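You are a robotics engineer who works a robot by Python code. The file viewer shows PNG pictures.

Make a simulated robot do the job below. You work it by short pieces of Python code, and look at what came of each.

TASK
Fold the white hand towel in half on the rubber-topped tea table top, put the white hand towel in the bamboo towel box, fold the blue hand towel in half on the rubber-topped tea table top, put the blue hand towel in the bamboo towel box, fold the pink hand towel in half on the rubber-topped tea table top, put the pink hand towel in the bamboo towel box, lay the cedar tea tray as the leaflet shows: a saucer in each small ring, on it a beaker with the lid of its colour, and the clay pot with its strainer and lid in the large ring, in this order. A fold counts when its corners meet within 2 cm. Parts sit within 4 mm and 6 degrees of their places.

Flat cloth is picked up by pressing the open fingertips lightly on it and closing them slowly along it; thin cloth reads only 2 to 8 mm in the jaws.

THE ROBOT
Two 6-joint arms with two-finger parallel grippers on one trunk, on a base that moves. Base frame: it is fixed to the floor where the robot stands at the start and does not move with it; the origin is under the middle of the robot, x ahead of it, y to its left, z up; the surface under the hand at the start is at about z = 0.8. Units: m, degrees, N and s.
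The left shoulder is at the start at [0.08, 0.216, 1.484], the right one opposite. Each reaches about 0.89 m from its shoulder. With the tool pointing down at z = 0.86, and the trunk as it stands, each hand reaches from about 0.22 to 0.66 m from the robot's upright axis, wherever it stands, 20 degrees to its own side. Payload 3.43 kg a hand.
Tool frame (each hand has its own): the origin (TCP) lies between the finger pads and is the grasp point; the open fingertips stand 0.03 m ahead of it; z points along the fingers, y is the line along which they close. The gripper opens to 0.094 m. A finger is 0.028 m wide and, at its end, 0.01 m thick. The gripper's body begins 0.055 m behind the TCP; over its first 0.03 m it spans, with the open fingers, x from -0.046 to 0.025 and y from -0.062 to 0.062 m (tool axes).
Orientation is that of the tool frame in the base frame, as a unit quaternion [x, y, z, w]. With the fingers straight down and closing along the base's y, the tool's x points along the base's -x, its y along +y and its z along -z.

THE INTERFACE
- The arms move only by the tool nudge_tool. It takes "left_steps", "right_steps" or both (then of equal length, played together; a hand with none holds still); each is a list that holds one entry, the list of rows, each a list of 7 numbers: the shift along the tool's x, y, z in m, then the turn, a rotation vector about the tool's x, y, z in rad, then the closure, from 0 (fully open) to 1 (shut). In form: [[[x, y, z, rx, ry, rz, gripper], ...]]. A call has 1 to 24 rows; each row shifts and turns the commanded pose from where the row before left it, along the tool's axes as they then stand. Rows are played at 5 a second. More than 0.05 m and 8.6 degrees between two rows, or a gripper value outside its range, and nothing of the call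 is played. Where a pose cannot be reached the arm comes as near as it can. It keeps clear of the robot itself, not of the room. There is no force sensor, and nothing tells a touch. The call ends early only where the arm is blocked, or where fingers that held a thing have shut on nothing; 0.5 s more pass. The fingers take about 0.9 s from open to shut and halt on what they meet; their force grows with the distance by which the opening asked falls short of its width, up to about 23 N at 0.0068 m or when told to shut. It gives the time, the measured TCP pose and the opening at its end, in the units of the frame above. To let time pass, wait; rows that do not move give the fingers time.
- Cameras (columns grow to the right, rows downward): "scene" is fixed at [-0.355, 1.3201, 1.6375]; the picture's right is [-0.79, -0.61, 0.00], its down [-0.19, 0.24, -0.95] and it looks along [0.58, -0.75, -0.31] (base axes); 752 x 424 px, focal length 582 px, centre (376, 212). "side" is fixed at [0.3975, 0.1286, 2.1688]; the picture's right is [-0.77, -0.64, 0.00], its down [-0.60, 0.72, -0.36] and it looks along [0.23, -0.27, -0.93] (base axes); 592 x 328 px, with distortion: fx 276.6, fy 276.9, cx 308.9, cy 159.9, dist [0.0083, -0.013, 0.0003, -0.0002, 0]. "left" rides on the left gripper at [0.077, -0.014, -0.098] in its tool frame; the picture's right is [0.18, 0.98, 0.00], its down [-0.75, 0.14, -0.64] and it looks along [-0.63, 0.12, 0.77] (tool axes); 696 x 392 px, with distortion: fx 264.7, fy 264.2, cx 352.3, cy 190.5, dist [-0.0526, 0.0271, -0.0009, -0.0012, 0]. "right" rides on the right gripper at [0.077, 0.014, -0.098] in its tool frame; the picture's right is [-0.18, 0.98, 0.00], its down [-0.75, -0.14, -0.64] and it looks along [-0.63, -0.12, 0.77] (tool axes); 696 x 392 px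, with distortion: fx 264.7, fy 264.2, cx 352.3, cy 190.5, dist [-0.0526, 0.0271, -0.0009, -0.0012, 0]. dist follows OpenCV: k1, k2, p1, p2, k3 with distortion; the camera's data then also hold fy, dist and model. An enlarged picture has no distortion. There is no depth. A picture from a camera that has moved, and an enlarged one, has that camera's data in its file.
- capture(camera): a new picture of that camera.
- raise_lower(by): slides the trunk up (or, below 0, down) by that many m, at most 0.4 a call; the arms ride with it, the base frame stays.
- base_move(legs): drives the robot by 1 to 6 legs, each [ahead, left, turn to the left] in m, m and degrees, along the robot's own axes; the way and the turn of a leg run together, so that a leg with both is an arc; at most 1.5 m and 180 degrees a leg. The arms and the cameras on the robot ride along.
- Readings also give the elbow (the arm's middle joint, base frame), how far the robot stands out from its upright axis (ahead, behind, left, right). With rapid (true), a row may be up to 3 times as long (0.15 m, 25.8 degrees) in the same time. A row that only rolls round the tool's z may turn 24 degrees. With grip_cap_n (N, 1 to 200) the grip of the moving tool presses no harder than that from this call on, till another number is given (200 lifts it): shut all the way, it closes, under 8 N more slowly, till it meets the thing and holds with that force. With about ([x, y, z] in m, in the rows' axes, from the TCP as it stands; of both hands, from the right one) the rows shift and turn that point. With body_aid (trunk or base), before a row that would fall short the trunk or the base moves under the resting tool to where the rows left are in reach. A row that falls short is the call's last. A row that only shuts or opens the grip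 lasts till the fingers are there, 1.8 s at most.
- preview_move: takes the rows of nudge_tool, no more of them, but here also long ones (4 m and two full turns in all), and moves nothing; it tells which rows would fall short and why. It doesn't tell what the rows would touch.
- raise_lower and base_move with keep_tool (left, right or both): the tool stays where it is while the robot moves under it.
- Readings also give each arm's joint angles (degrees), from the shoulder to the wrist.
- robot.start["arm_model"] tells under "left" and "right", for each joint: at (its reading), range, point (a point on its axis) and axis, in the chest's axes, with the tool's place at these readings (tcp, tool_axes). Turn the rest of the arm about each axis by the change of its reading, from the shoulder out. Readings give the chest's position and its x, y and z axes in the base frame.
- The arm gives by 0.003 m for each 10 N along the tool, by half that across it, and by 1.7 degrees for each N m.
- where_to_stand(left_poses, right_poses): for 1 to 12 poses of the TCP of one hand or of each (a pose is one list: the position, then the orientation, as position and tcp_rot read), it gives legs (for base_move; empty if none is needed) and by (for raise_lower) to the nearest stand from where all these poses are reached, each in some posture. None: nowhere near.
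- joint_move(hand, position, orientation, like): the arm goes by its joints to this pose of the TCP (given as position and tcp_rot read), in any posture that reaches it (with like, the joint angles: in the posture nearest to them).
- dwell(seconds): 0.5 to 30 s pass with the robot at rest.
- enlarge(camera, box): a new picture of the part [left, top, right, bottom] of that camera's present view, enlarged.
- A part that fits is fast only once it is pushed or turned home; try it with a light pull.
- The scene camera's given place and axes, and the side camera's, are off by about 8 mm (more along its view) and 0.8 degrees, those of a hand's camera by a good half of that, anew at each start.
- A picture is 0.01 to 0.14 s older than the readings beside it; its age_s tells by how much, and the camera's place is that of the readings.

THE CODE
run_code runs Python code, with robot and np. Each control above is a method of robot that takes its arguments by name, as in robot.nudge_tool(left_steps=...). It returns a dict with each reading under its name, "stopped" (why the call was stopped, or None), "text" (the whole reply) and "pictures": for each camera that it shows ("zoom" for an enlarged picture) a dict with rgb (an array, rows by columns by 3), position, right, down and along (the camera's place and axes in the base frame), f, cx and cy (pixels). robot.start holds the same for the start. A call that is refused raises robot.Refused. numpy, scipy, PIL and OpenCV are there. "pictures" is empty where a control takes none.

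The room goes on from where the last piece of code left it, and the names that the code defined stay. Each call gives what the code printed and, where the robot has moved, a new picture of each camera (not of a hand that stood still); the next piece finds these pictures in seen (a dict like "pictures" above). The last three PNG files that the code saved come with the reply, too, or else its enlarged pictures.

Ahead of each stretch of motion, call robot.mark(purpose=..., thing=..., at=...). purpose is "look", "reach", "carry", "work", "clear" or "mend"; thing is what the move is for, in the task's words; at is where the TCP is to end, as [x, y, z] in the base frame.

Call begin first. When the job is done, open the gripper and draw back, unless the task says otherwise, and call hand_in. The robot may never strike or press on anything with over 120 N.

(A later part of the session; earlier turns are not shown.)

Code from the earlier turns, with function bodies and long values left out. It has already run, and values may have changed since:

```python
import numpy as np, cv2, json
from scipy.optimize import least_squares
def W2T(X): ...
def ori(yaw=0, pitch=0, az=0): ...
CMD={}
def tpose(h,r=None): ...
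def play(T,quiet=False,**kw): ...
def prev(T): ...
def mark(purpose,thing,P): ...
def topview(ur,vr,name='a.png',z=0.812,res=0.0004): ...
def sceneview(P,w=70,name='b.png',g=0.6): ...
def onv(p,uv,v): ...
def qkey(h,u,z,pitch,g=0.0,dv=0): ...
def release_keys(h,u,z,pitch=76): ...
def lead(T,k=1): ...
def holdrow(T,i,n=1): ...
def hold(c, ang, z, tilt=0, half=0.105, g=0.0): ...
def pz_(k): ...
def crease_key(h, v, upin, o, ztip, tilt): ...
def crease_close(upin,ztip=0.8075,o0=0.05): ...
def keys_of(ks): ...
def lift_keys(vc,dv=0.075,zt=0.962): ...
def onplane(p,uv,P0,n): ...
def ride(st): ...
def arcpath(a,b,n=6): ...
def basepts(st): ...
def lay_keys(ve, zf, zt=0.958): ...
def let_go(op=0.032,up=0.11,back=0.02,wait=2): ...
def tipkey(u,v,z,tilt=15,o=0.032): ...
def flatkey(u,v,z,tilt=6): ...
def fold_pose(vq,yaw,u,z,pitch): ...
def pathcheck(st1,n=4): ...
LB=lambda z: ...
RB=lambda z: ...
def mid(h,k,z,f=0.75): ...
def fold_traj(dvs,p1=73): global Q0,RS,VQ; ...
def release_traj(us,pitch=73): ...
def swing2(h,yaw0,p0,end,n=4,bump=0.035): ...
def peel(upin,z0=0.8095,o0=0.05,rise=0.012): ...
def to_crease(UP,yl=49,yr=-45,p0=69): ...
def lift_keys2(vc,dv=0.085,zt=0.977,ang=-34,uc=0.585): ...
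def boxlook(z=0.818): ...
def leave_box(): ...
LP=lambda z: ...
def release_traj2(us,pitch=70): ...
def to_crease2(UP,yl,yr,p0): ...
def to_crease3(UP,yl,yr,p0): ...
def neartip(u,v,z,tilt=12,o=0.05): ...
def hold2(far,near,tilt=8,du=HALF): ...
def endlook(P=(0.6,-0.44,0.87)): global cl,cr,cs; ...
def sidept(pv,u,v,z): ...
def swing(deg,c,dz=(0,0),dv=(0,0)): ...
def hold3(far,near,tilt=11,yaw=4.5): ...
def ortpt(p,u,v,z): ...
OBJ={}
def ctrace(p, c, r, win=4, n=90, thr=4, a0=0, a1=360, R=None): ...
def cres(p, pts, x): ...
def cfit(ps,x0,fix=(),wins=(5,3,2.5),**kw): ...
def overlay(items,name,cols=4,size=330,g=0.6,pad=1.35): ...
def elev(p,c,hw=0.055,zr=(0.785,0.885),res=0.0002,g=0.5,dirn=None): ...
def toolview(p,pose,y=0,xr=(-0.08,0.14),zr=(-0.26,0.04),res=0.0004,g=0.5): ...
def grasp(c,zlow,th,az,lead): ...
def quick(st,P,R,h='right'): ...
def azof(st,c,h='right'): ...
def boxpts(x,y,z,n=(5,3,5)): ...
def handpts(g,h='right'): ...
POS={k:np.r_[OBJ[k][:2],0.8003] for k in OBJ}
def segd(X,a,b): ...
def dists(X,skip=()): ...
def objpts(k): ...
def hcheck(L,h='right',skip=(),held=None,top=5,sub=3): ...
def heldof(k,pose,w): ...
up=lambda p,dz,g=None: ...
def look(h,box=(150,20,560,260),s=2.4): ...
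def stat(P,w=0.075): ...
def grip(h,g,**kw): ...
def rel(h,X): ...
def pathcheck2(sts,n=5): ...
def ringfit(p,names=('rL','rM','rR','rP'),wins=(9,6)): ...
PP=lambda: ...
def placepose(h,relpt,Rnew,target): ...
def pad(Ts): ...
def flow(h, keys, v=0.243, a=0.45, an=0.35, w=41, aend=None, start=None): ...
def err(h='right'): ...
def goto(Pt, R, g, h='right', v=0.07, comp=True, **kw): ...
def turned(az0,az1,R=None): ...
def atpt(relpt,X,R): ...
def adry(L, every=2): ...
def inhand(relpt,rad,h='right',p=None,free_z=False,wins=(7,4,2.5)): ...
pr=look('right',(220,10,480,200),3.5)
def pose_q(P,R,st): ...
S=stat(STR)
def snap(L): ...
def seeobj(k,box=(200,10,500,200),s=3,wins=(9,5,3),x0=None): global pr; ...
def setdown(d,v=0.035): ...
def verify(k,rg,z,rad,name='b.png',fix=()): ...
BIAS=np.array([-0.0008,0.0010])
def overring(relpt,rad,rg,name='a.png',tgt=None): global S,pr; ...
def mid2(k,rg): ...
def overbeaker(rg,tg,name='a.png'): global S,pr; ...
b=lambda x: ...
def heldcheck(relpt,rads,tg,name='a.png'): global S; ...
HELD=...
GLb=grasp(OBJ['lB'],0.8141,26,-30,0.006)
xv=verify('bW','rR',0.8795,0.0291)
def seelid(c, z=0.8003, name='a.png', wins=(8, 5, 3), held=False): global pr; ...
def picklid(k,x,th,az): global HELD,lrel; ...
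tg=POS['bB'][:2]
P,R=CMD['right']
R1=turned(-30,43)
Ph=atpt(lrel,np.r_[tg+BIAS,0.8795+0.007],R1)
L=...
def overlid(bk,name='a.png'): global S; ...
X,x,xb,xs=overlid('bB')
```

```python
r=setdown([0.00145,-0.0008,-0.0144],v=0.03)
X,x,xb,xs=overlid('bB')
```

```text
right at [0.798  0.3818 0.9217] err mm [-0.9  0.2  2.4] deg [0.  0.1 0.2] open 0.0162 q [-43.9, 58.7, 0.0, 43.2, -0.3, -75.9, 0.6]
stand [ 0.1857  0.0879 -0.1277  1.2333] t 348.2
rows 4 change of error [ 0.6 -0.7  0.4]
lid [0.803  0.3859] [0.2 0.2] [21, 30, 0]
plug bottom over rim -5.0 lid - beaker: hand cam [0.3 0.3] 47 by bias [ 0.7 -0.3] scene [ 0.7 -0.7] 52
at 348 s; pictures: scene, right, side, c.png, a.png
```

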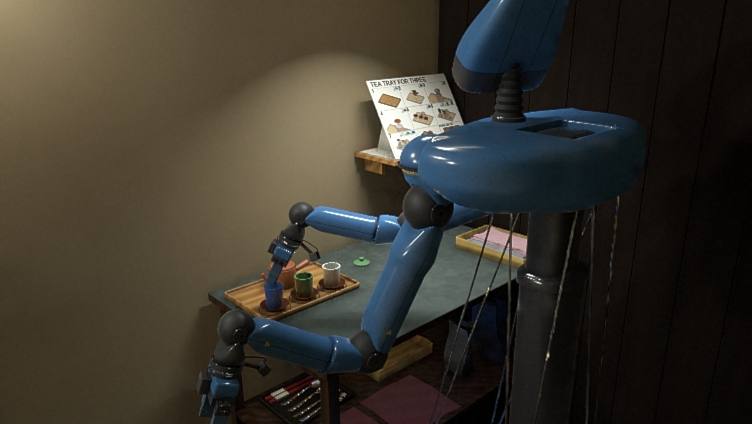

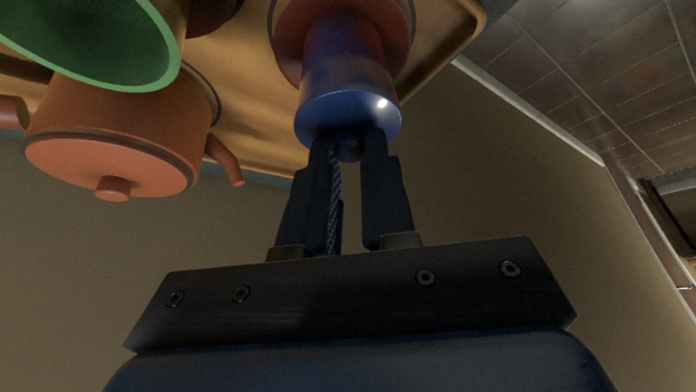

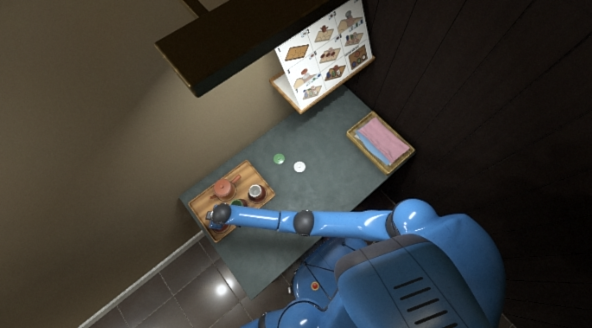

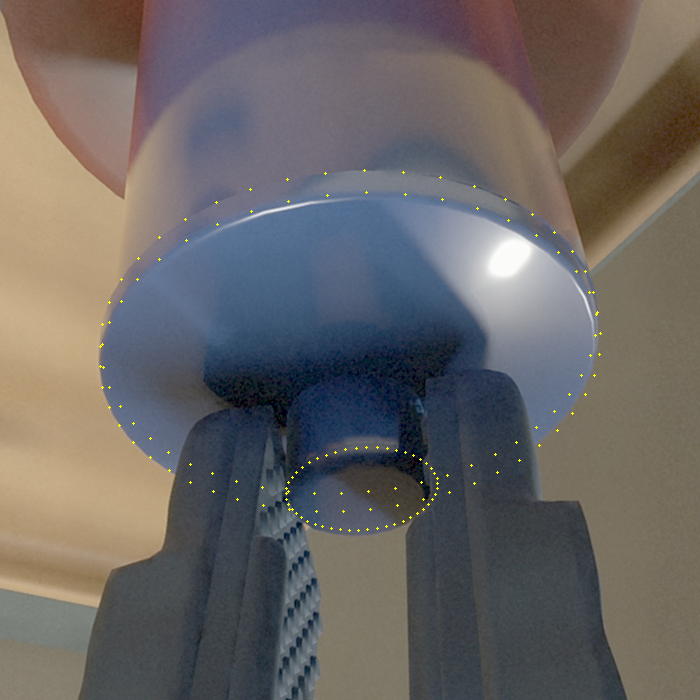

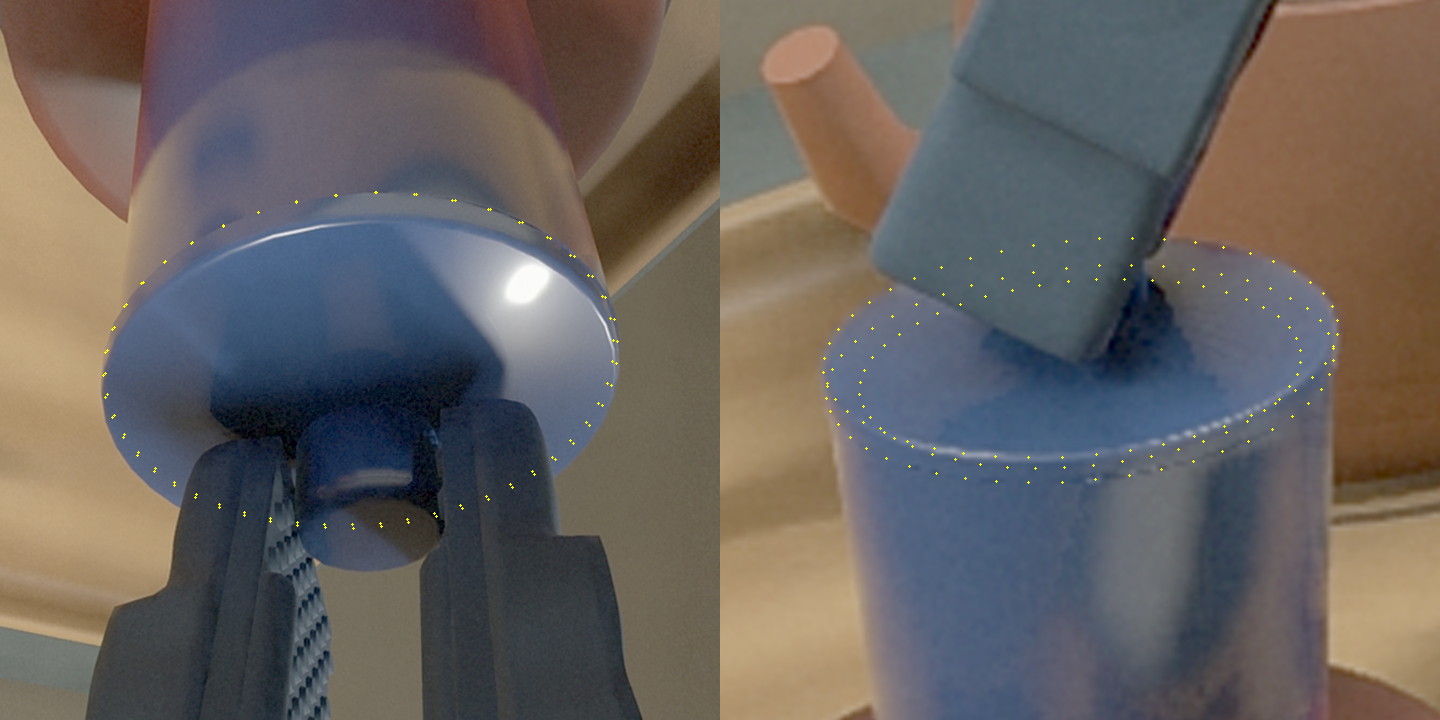

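```python
mark('clear','blue lid',CMD['right'][0]+[0,0,0.025]); grip('right',0.036,quiet=True)
POS['lB']=np.r_[POS['bB'][:2],0.8745]
G=grasp(OBJ['lG'],0.814,21,14,0.006); P,R=CMD['right']
L=flow('right',[(P+[-0.001,-0.001,0.024],R,0.036),((0.795,0.29,0.955),ori(37,25,37),0.036),((0.815,0.12,0.94),ori(25,23,25),0.036),((0.862,0.0,0.895),ori(16,21,16),0.036),(G[0]+[-0.002,0.004,0.028],G[1],0.036),up(G,0.018,0.036)],v=0.2475,a=0.4,an=0.35,aend=0.3)
adry(L); hcheck(L,top=7); hcheck(L[2:],top=3); prev({'right':L}); adry([up(G,0,0.036)]); hcheck([up(G,0,0.036)])
```

```text
rows 15 ik 0.0 elbow min 43 wrist max 104 shelf 0.101 table 0.096 box 0.262 wall 0.448 parts 0.152
lB 7@0 lG 13@14 bB 13@0 bW 25@9 table 32@14 bG 40@6 lP 70@5
lG 13@12 lB 19@0 bW 25@7
every row is in reach
rows 1 ik 0.0 elbow min 76 wrist max 90 shelf 0.111 table 0.088 box 0.260 wall 0.448 parts 0.141
lG 4@0 table 14@0 lW 68@0 trayrim 98@0 tray 101@0
at 349 s; pictures: scene, right, side
```

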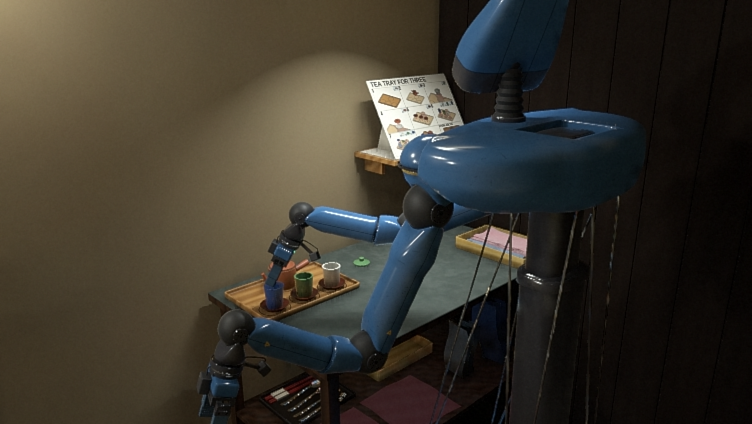

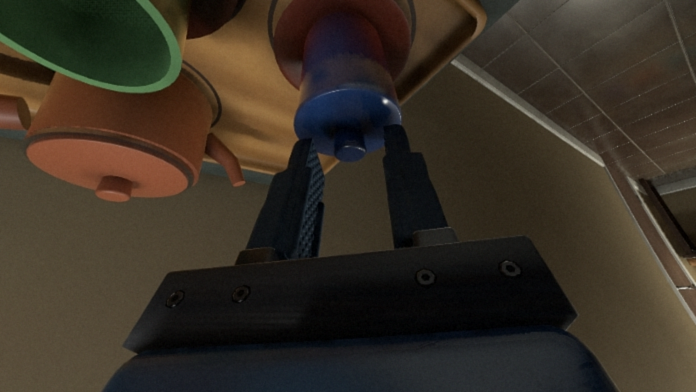

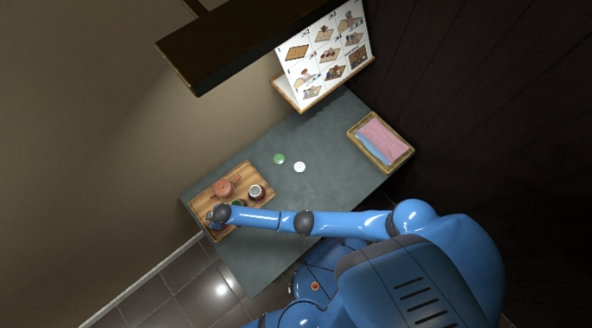

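```python
mark('reach','green lid',G[0])
r=play({'right':L})
xv=verify('lB','rL',0.8827,0.0295,fix=(2,))
x=seelid(OBJ['lG'][:2])
if np.linalg.norm(x-OBJ['lG'][:2])<0.003:
    x=picklid('lG',x,21,14)
    tg=POS['bG'][:2]
    P,R=CMD['right']; R1=turned(14,36); Ph=atpt(lrel,np.r_[tg+BIAS,0.8795+0.006],R1)
    L=flow('right',[(P+[0,0.001,0.02],R,0),((0.858,0.025,0.918),turned(14,18),0),((0.82,0.125,0.953),turned(14,26),0),((0.80,0.225,0.955),turned(14,33),0),(Ph+[0,-0.006,0.010],R1,0),(Ph,R1,0)],v=0.23,a=0.4,an=0.35,aend=0.3)
    adry(L); hcheck(L,held=HELD,top=8); prev({'right':L}); hcheck([(Ph-[0,0,0.013],R1,0.036)],skip=('lG',))
```

```text
right at [ 0.8793 -0.0351  0.8668] err mm [0.8 0.2 1.8] deg [-0.   0.   0.3] open 0.0362 q [-8.0, 36.0, 0.0, 78.2, 2.3, -93.3, -5.9]
stand [ 0.1857  0.0878 -0.1277  1.2333] t 352.4
lB lies at [0.8029 0.3844 0.8827 0.0293] off ring [ 0.5 -1.7] [60, 84]
lid [ 0.8833 -0.0343] [1.2 0.2] [30, 29, 8]
right at [ 0.8788 -0.035   0.8469] err mm [-0.2  0.4  1.7] deg [-0.1 -0.   0.2] open 0.0362 q [-8.0, 35.0, 0.0, 76.3, 2.2, -90.4, -6.0]
stand [ 0.1857  0.0878 -0.1277  1.2333] t 353.3
right at [ 0.8789 -0.035   0.8473] err mm [-0.1  0.4  2.1] deg [-0.1  0.1  0.3] open 0.0164 q [-8.0, 35.1, 0.0, 76.2, 2.3, -90.4, -6.0]
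stand [ 0.1856  0.0879 -0.1277  1.2333] t 355.0
lid [ 0.8832 -0.0342] [-0.1  0.1] [30, 28, 3]
rows 12 ik 0.0 elbow min 69 wrist max 106 shelf 0.106 table 0.094 box 0.261 wall 0.448 parts 0.146
load:bG 6@11 table 20@0 bG 20@11 load:bW 24@6 bW 40@6 load:pot 44@11 load:str 47@11 load:lP 49@11
every row is in reach
bG 7@0 lB 47@0 pot 47@0 str 48@0 bB 49@0
at 355 s; pictures: scene, right, side, b.png, a.png
```

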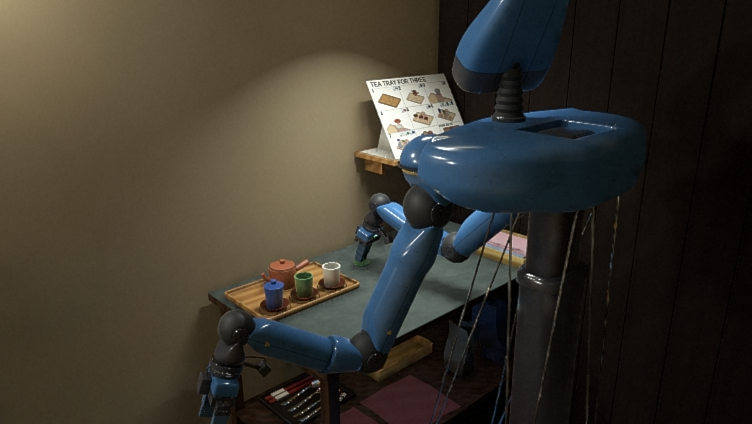

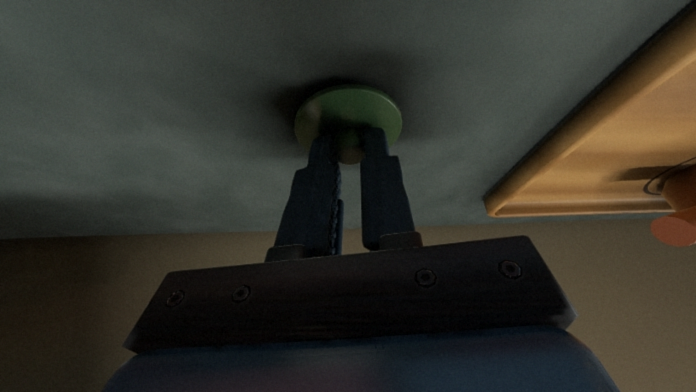

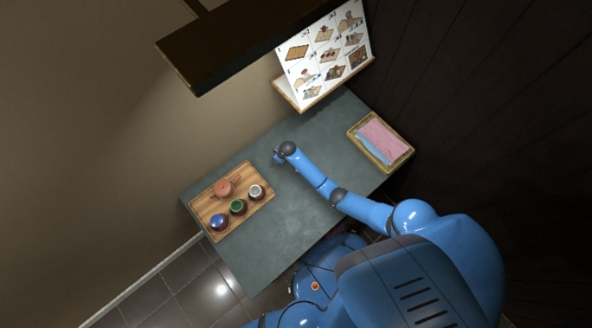

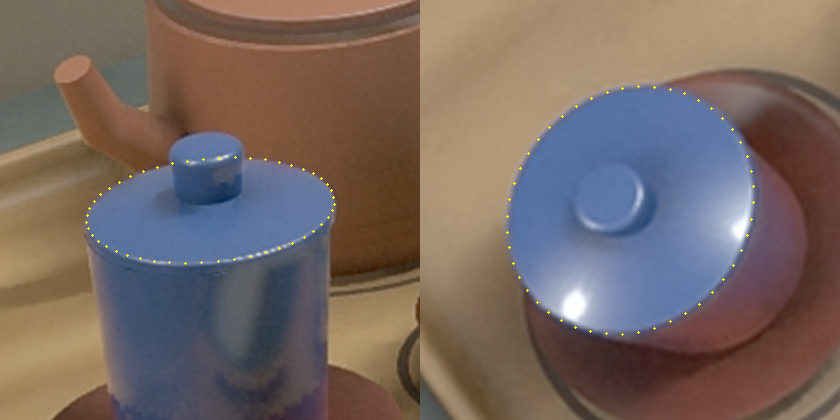

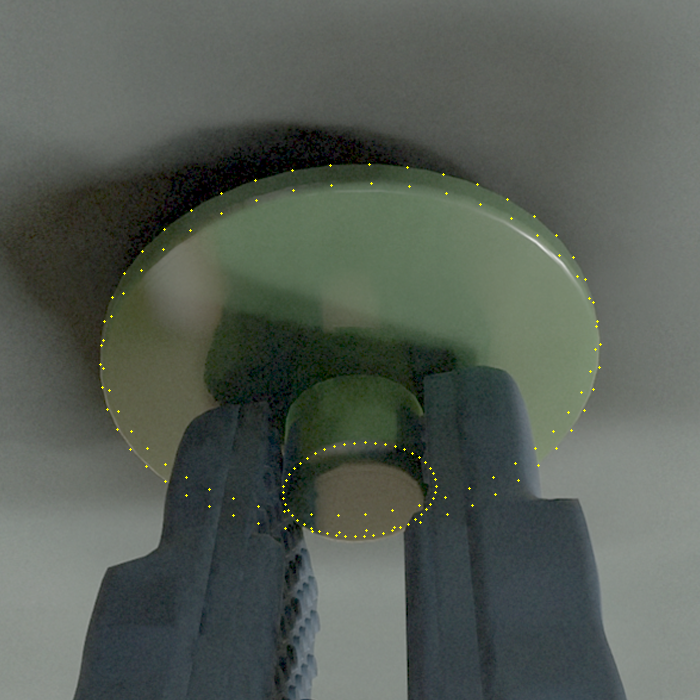

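```python
mark('carry','green lid',Ph-[0,0,0.012])
r=play({'right':L})
X,x,xb,xs=overlid('bG')
```

```text
right at [0.7967 0.2741 0.9345] err mm [-0.8 -0.   2. ] deg [ 0.  -0.2  0.1] open 0.0164 q [-37.4, 47.5, 0.0, 69.3, -0.4, -95.6, 0.9]
stand [ 0.1857  0.0877 -0.1277  1.2333] t 357.8
lid [0.8005 0.2764] [-0.1 -0.1] [30, 27, 1]
plug bottom over rim 8.1 lid - beaker: hand cam [-1.1 -0.1] 87 by bias [-0.8 -0.1] scene [-1.3  0.5] 66
at 358 s; pictures: scene, right, side, c.png, a.png
```

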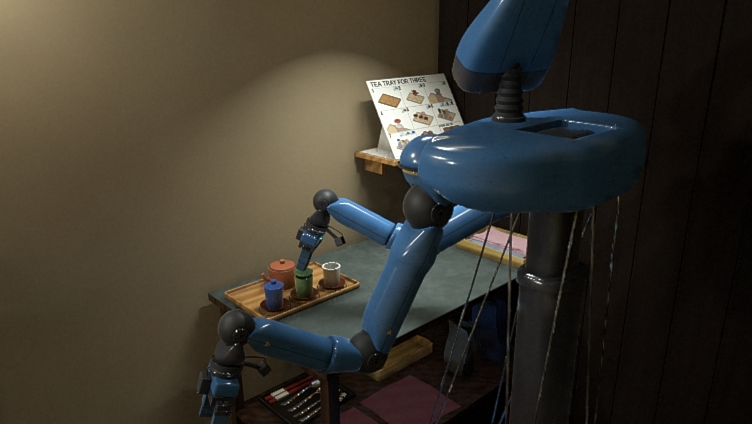

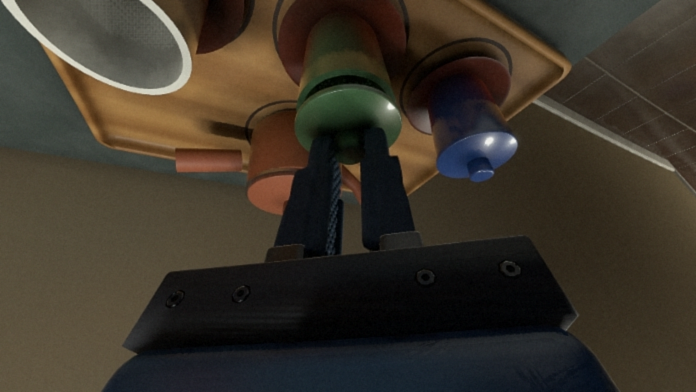

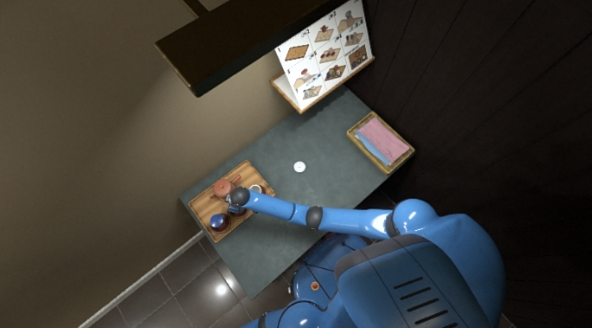

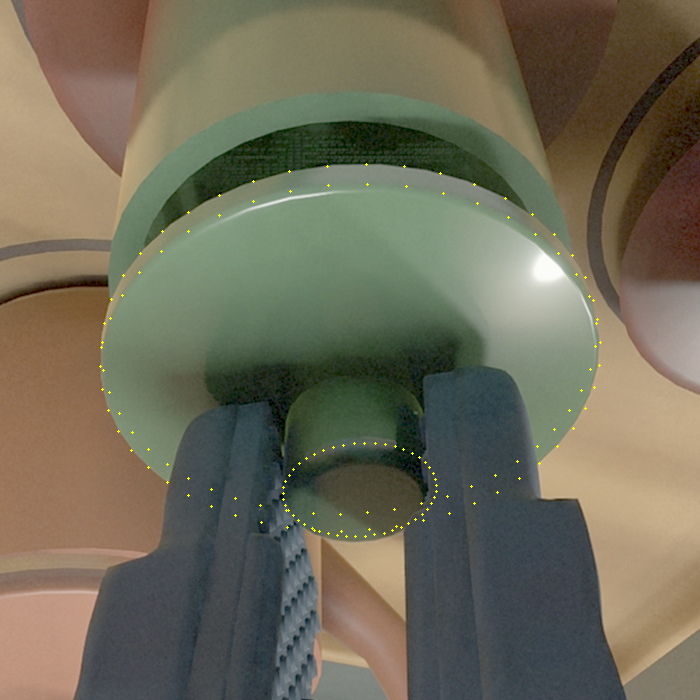

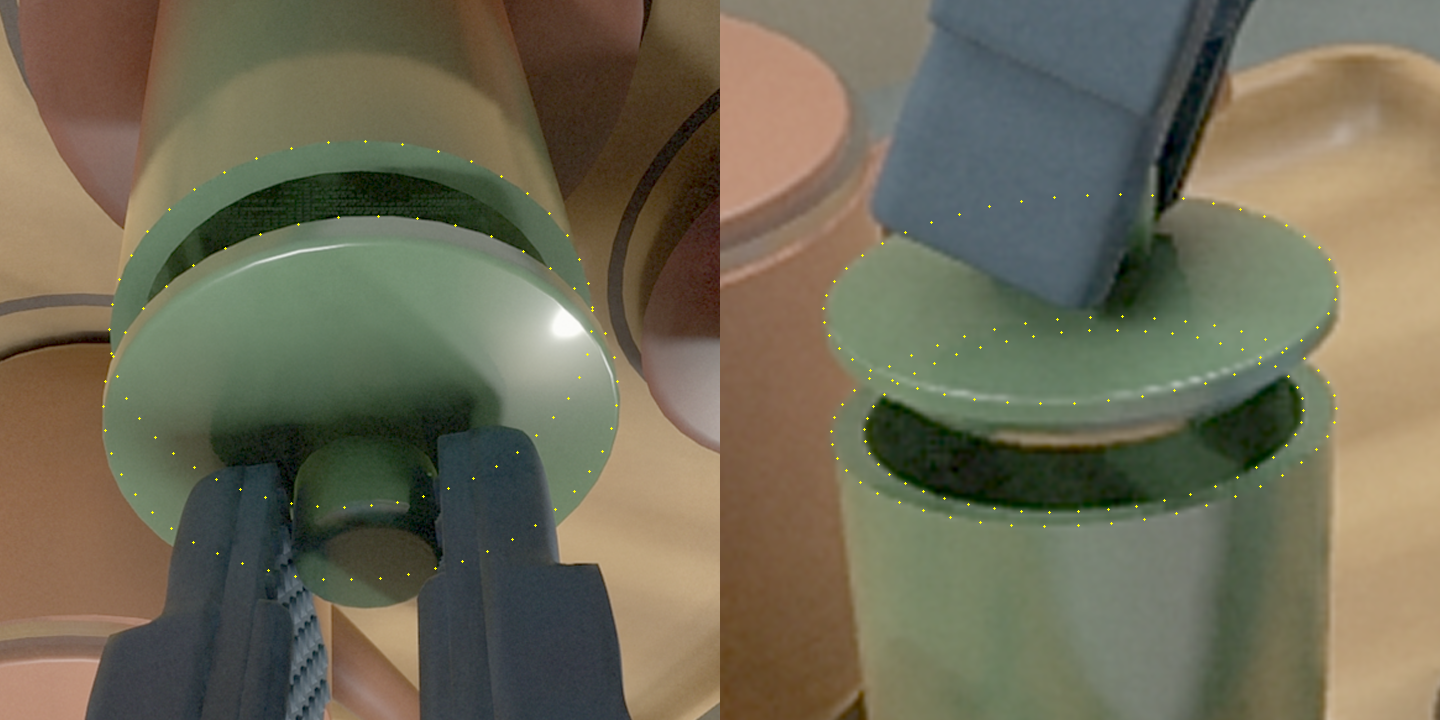

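```python
r=setdown([0.0009,0.0002,-0.0135],v=0.03)
X,x,xb,xs=overlid('bG')
if X[2]-POS['bG'][2]-0.0651<-0.0042:
    mark('clear','green lid',CMD['right'][0]+[0,0,0.025]); grip('right',0.036,quiet=True)
    POS['lG']=np.r_[POS['bG'][:2],0.8745]
G=grasp(OBJ['lW'],0.814,22,8,0.006); P,R=CMD['right']
L=flow('right',[(P+[-0.001,-0.001,0.024],R,0.036),((0.792,0.18,0.948),ori(29,23,29),0.036),((0.783,0.05,0.925),ori(19,24,19),0.036),((0.777,-0.05,0.888),ori(11,23,11),0.036),(G[0]+[0,0.004,0.027],G[1],0.036),up(G,0.018,0.036)],v=0.2475,a=0.4,an=0.35,aend=0.3)
adry(L,1); hcheck(L,top=7); hcheck(L[2:],top=3); prev({'right':L}); adry([up(G,0,0.036)]); hcheck([up(G,0,0.036)])
```

```text
right at [0.7971 0.2745 0.9213] err mm [-1.3  0.1  2.3] deg [ 0.1 -0.1  0.1] open 0.0164 q [-37.4, 46.8, 0.0, 68.2, -0.4, -93.8, 0.9]
stand [ 0.1857  0.0878 -0.1277  1.2333] t 358.7
rows 3 change of error [-0.5  0.2  0.3]
lid [0.8008 0.2769] [-0.2 -0.1] [19, 27, 0]
plug bottom over rim -5.0 lid - beaker: hand cam [0.3 0.4] 49 by bias [-0.4  0.3] scene [-0.2  0.2] 63
rows 14 ik 0.0 elbow min 68 wrist max 107 shelf 0.134 table 0.040 box 0.225 wall 0.448 parts 0.170
lG 7@0 lW 13@13 bG 14@0 bW 29@7 table 32@13 lB 49@0 pot 50@0
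lW 13@11 lG 16@1 bW 29@5
every row is in reach
rows 1 ik 0.0 elbow min 105 wrist max 100 shelf 0.145 table 0.038 box 0.225 wall 0.448 parts 0.159
lW 4@0 table 14@0 trayrim 148@0 tray 153@0 bW 166@0
at 360 s; pictures: scene, right, side, c.png, a.png
```

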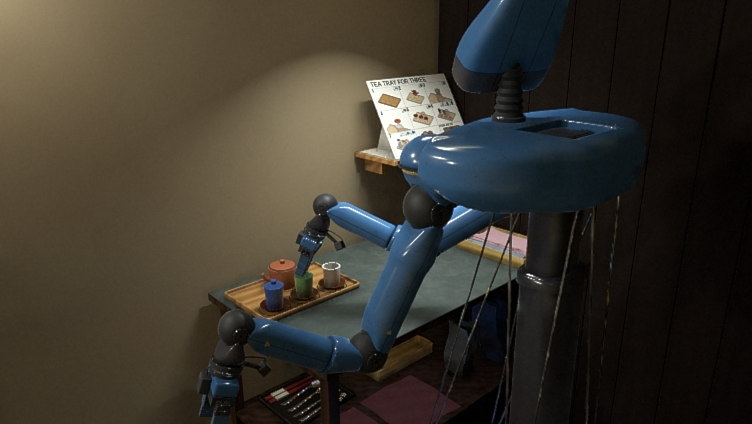

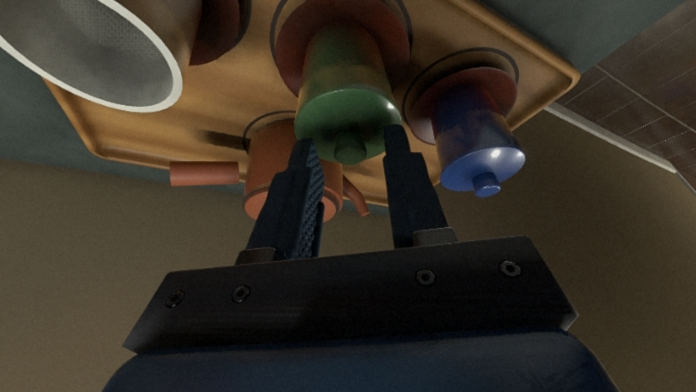

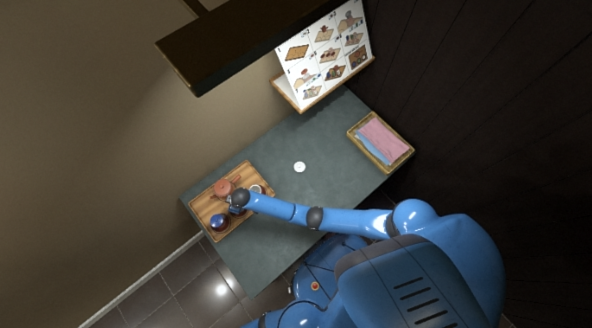

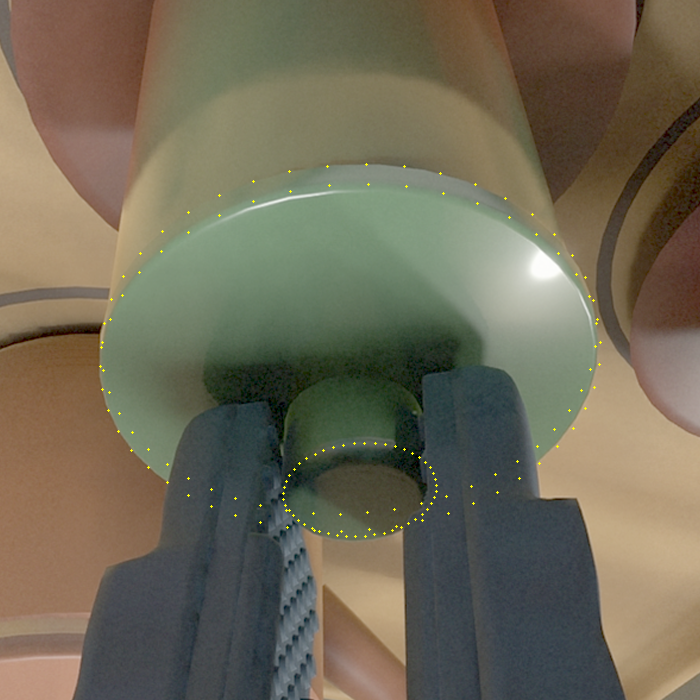

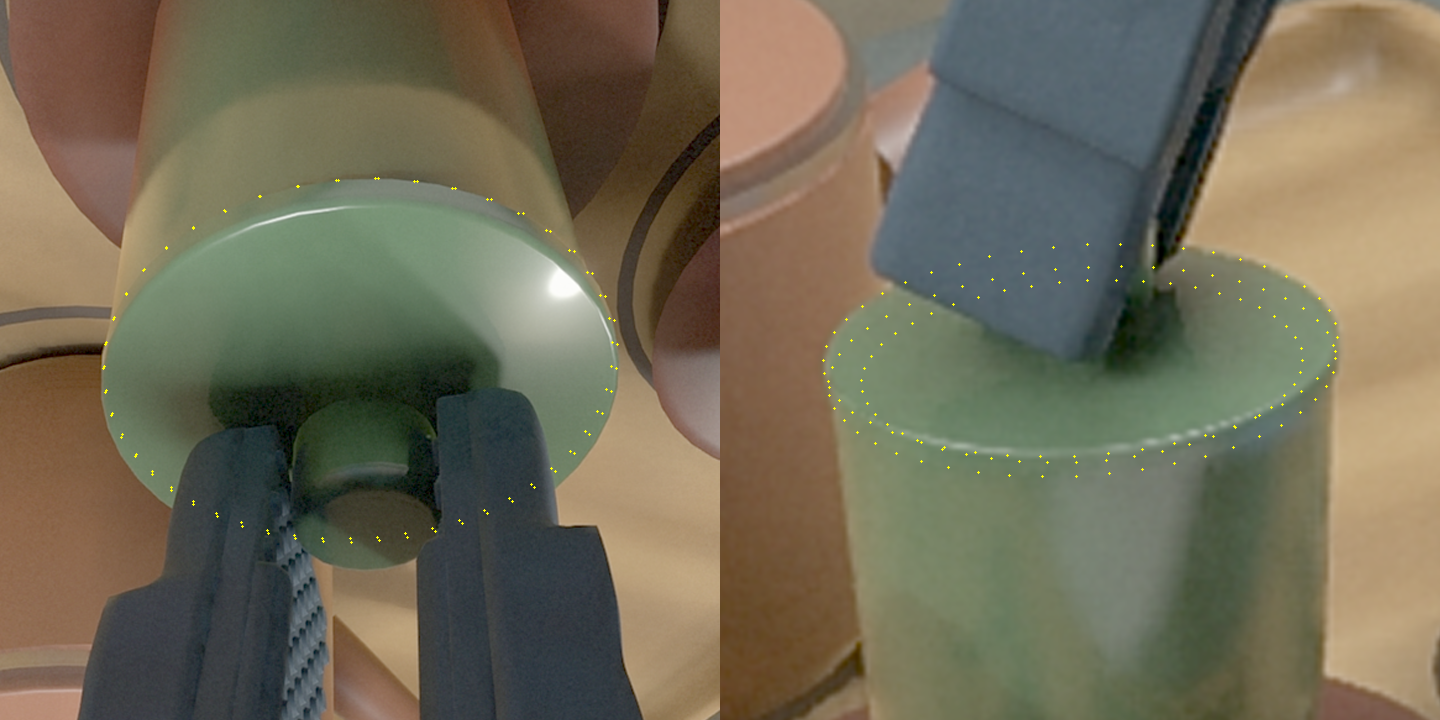

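```python
mark('reach','white lid',G[0])
r=play({'right':L})
xv=verify('lG','rM',0.8827,0.0295,fix=(2,))
x=seelid(OBJ['lW'][:2])
if np.linalg.norm(x-OBJ['lW'][:2])<0.003:
    x=picklid('lW',x,22,8)
    tg=POS['bW'][:2]
    P,R=CMD['right']; R1=turned(8,28); Ph=atpt(lrel,np.r_[tg+BIAS,0.8795+0.005],R1)
    L=flow('right',[(P+[0,0.001,0.02],R,0),((0.785,-0.02,0.903),turned(8,13),0),((0.795,0.07,0.94),turned(8,21),0),((0.799,0.125,0.948),turned(8,26),0),(Ph+[0,-0.005,0.009],R1,0),(Ph,R1,0)],v=0.22,a=0.4,an=0.35,aend=0.3)
    adry(L,1); hcheck(L,held=HELD,top=8); prev({'right':L}); hcheck([(Ph-[0,0,0.012],R1,0.036)],skip=('lW',))
```

```text
right at [ 0.7739 -0.0897  0.8659] err mm [ 0.4 -0.5  0.8] deg [ 0.1 -0.   0.3] open 0.0362 q [-3.7, 19.0, 0.0, 106.3, 1.8, -103.4, -3.9]
stand [ 0.1858  0.0878 -0.1277  1.2333] t 362.7
lG lies at [0.8013 0.2763 0.8827 0.0293] off ring [-1.4  0.2] [80, 87]
lid [ 0.7781 -0.0882] [0.4 0.4] [30, 30, 30]
right at [ 0.7741 -0.0878  0.8473] err mm [0.6 0.5 1.1] deg [-0.1 -0.   0.3] open 0.0362 q [-4.0, 17.7, 0.0, 104.5, 1.6, -100.2, -3.8]
stand [ 0.1857  0.0877 -0.1277  1.2333] t 363.7
right at [ 0.774  -0.0882  0.8479] err mm [0.5 0.1 1.7] deg [-0.1 -0.   0.3] open 0.0164 q [-4.0, 17.7, 0.0, 104.6, 1.7, -100.3, -3.9]
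stand [ 0.1856  0.0878 -0.1277  1.2333] t 364.9
lid [ 0.7781 -0.0877] [0.  0.5] [29, 22, 0]
rows 11 ik 0.0 elbow min 88 wrist max 109 shelf 0.134 table 0.039 box 0.225 wall 0.448 parts 0.164
load:bW 5@10 bW 20@10 table 20@0 load:lG 50@10 load:bG 50@10 lG 59@10 bG 62@10 load:sC 63@10
every row is in reach
bW 8@0 lG 47@0 bG 49@0 sC 65@0 trayrim 77@0
at 365 s; pictures: scene, right, side, b.png, a.png
```

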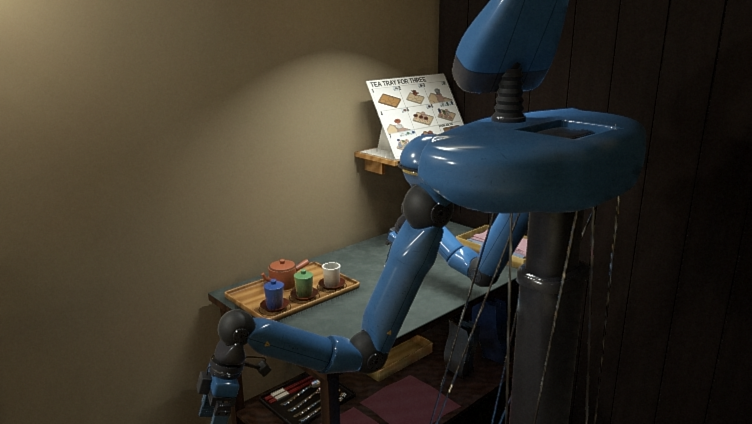

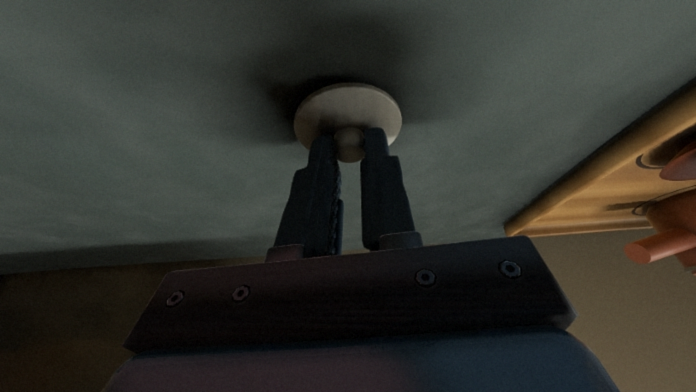

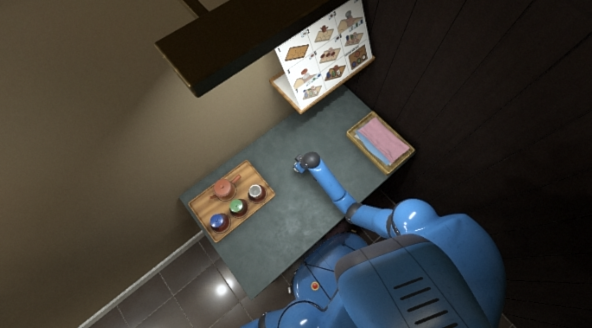

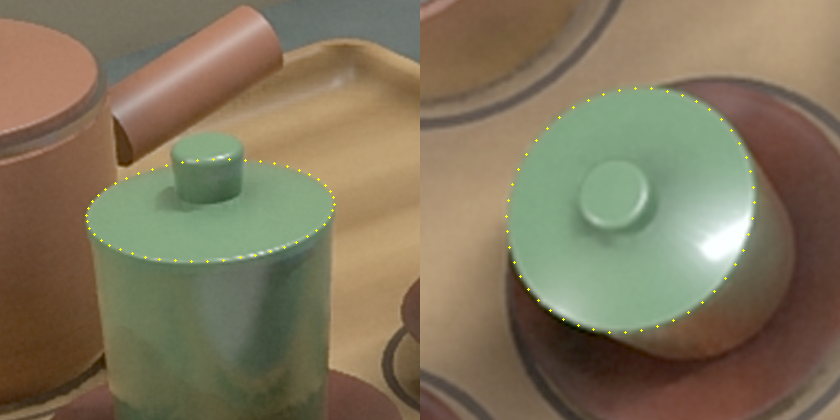

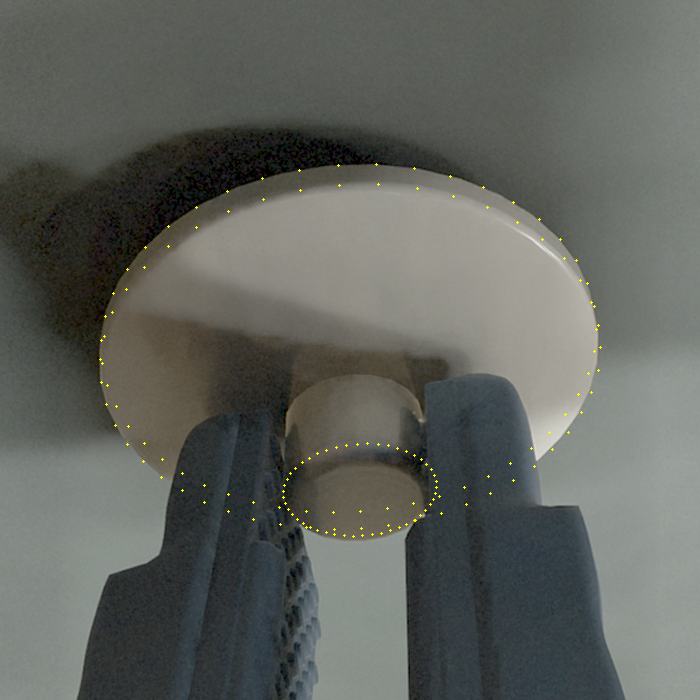

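```python
mark('carry','white lid',Ph-[0,0,0.011])
r=play({'right':L})
X,x,xb,xs=overlid('bW')
```

```text
right at [0.7971 0.1656 0.9337] err mm [-0.5  0.5  1.6] deg [-0.1 -0.1 -0.1] open 0.0164 q [-29.2, 37.7, 0.0, 87.9, -0.5, -103.5, 0.9]
stand [ 0.1857  0.0877 -0.1277  1.2333] t 367.5
lid [0.8013 0.1675] [0.4 0. ] [27, 28, 0]
plug bottom over rim 6.6 lid - beaker: hand cam [-0.6  0.5] 74 by bias [-0.   0.4] scene [-0.4  0.9] 58
at 368 s; pictures: scene, right, side, c.png, a.png
```

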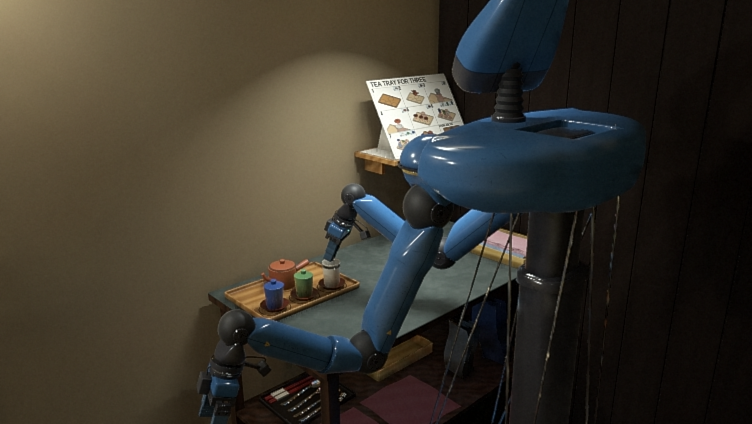

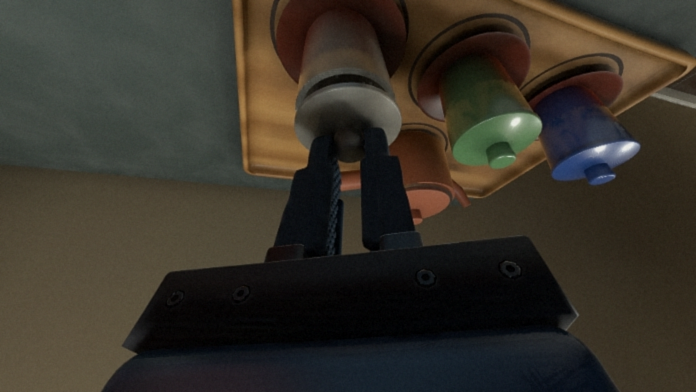

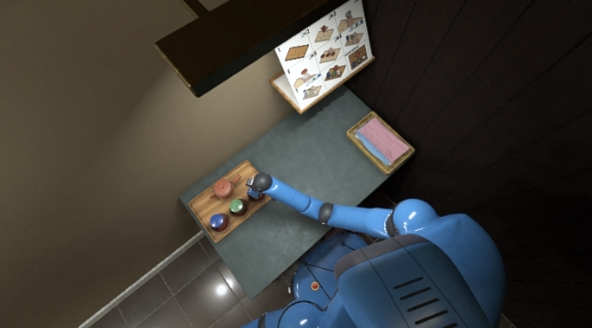

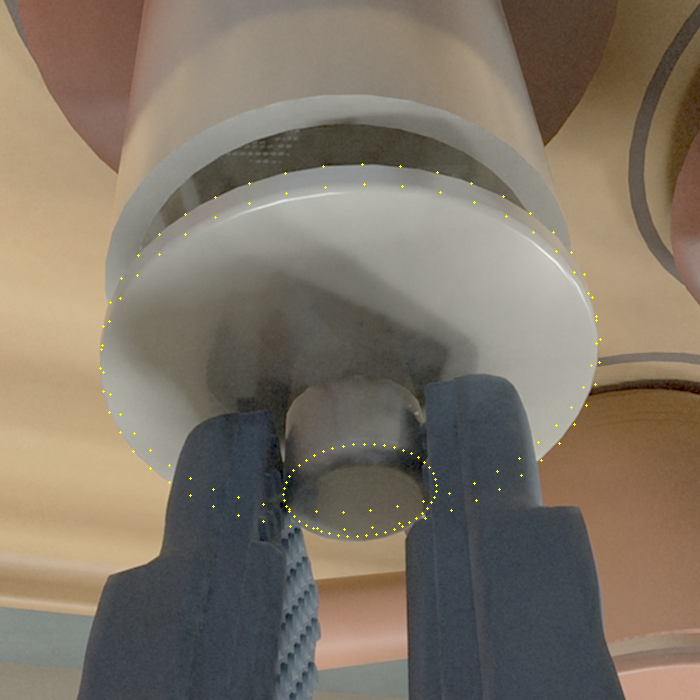

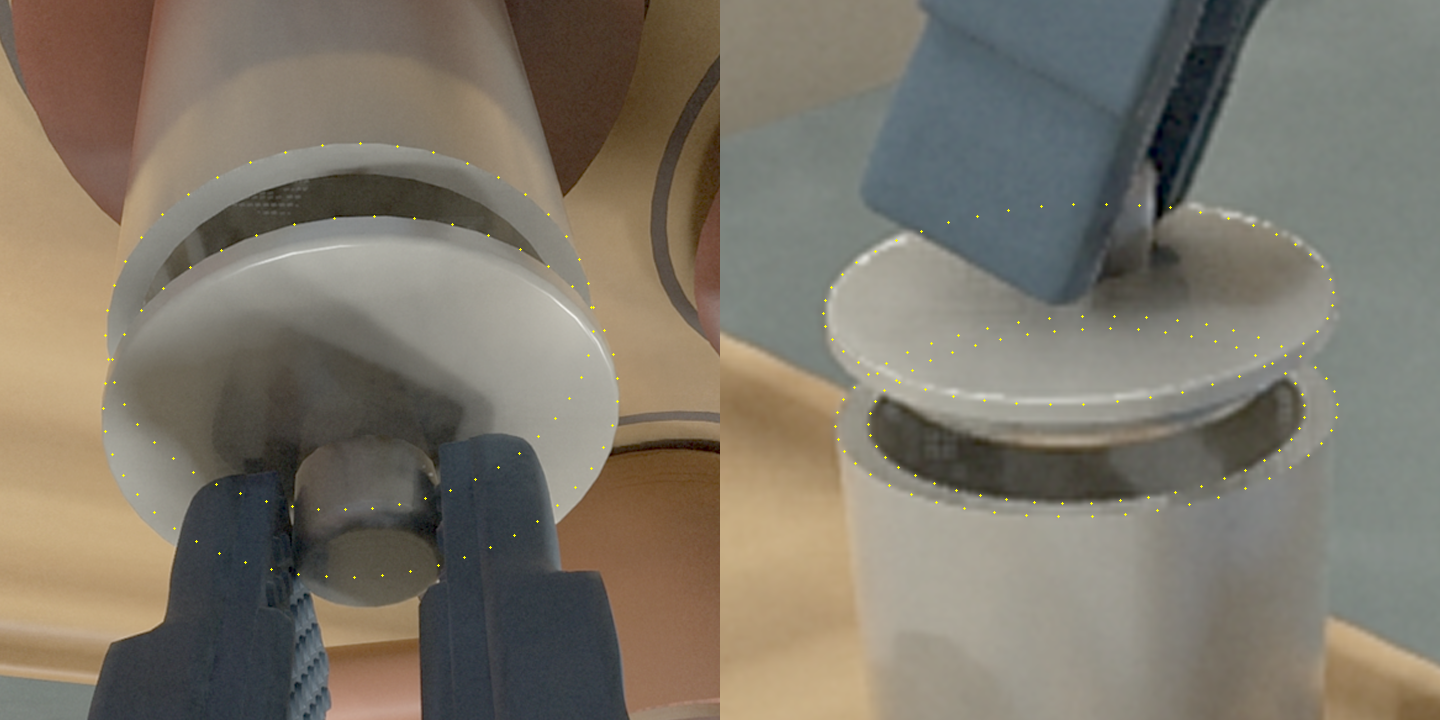

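```python
r=setdown([0.0004,-0.0004,-0.0121],v=0.03)
X,x,xb,xs=overlid('bW')
if X[2]-POS['bW'][2]-0.0651<-0.0042:
    mark('clear','white lid',(0.76,-0.06,0.985)); grip('right',0.04,quiet=True)
    POS['lW']=np.r_[POS['bW'][:2],0.8745]
P,R=CMD['right']
L=flow('right',[(P+[-0.001,-0.001,0.026],R,0.04),((0.785,0.09,0.965),ori(23,29,23),0.06),((0.765,-0.06,0.985),ori(10,40,10),0.094)],v=0.2,a=0.35,an=0.3,aend=0.25)
adry(L,1); hcheck(L,top=4); hcheck(L[2:],top=3); prev({'right':L})
```

```text
right at [0.7977 0.1647 0.922 ] err mm [-0.3 -0.   2. ] deg [-0.1 -0.1 -0.1] open 0.0164 q [-29.1, 36.8, 0.0, 87.2, -0.4, -101.9, 0.8]
stand [ 0.1857  0.0879 -0.1277  1.2333] t 368.4
rows 3 change of error [ 0.2 -0.5  0.4]
lid [0.8018 0.1666] [0.4 0.1] [22, 28, 0]
plug bottom over rim -5.1 lid - beaker: hand cam [0.3 0.4] 51 by bias [ 0.5 -0.4] scene [-0.5  0.2] 56
rows 11 ik 0.0 elbow min 87 wrist max 107 shelf 0.128 table 0.042 box 0.234 wall 0.448 parts 0.163
lW 10@0 bW 15@0 lG 48@0 bG 51@0
lW 24@0 bW 41@0 lG 69@0
every row is in reach
at 369 s; pictures: scene, right, side, c.png, a.png
```

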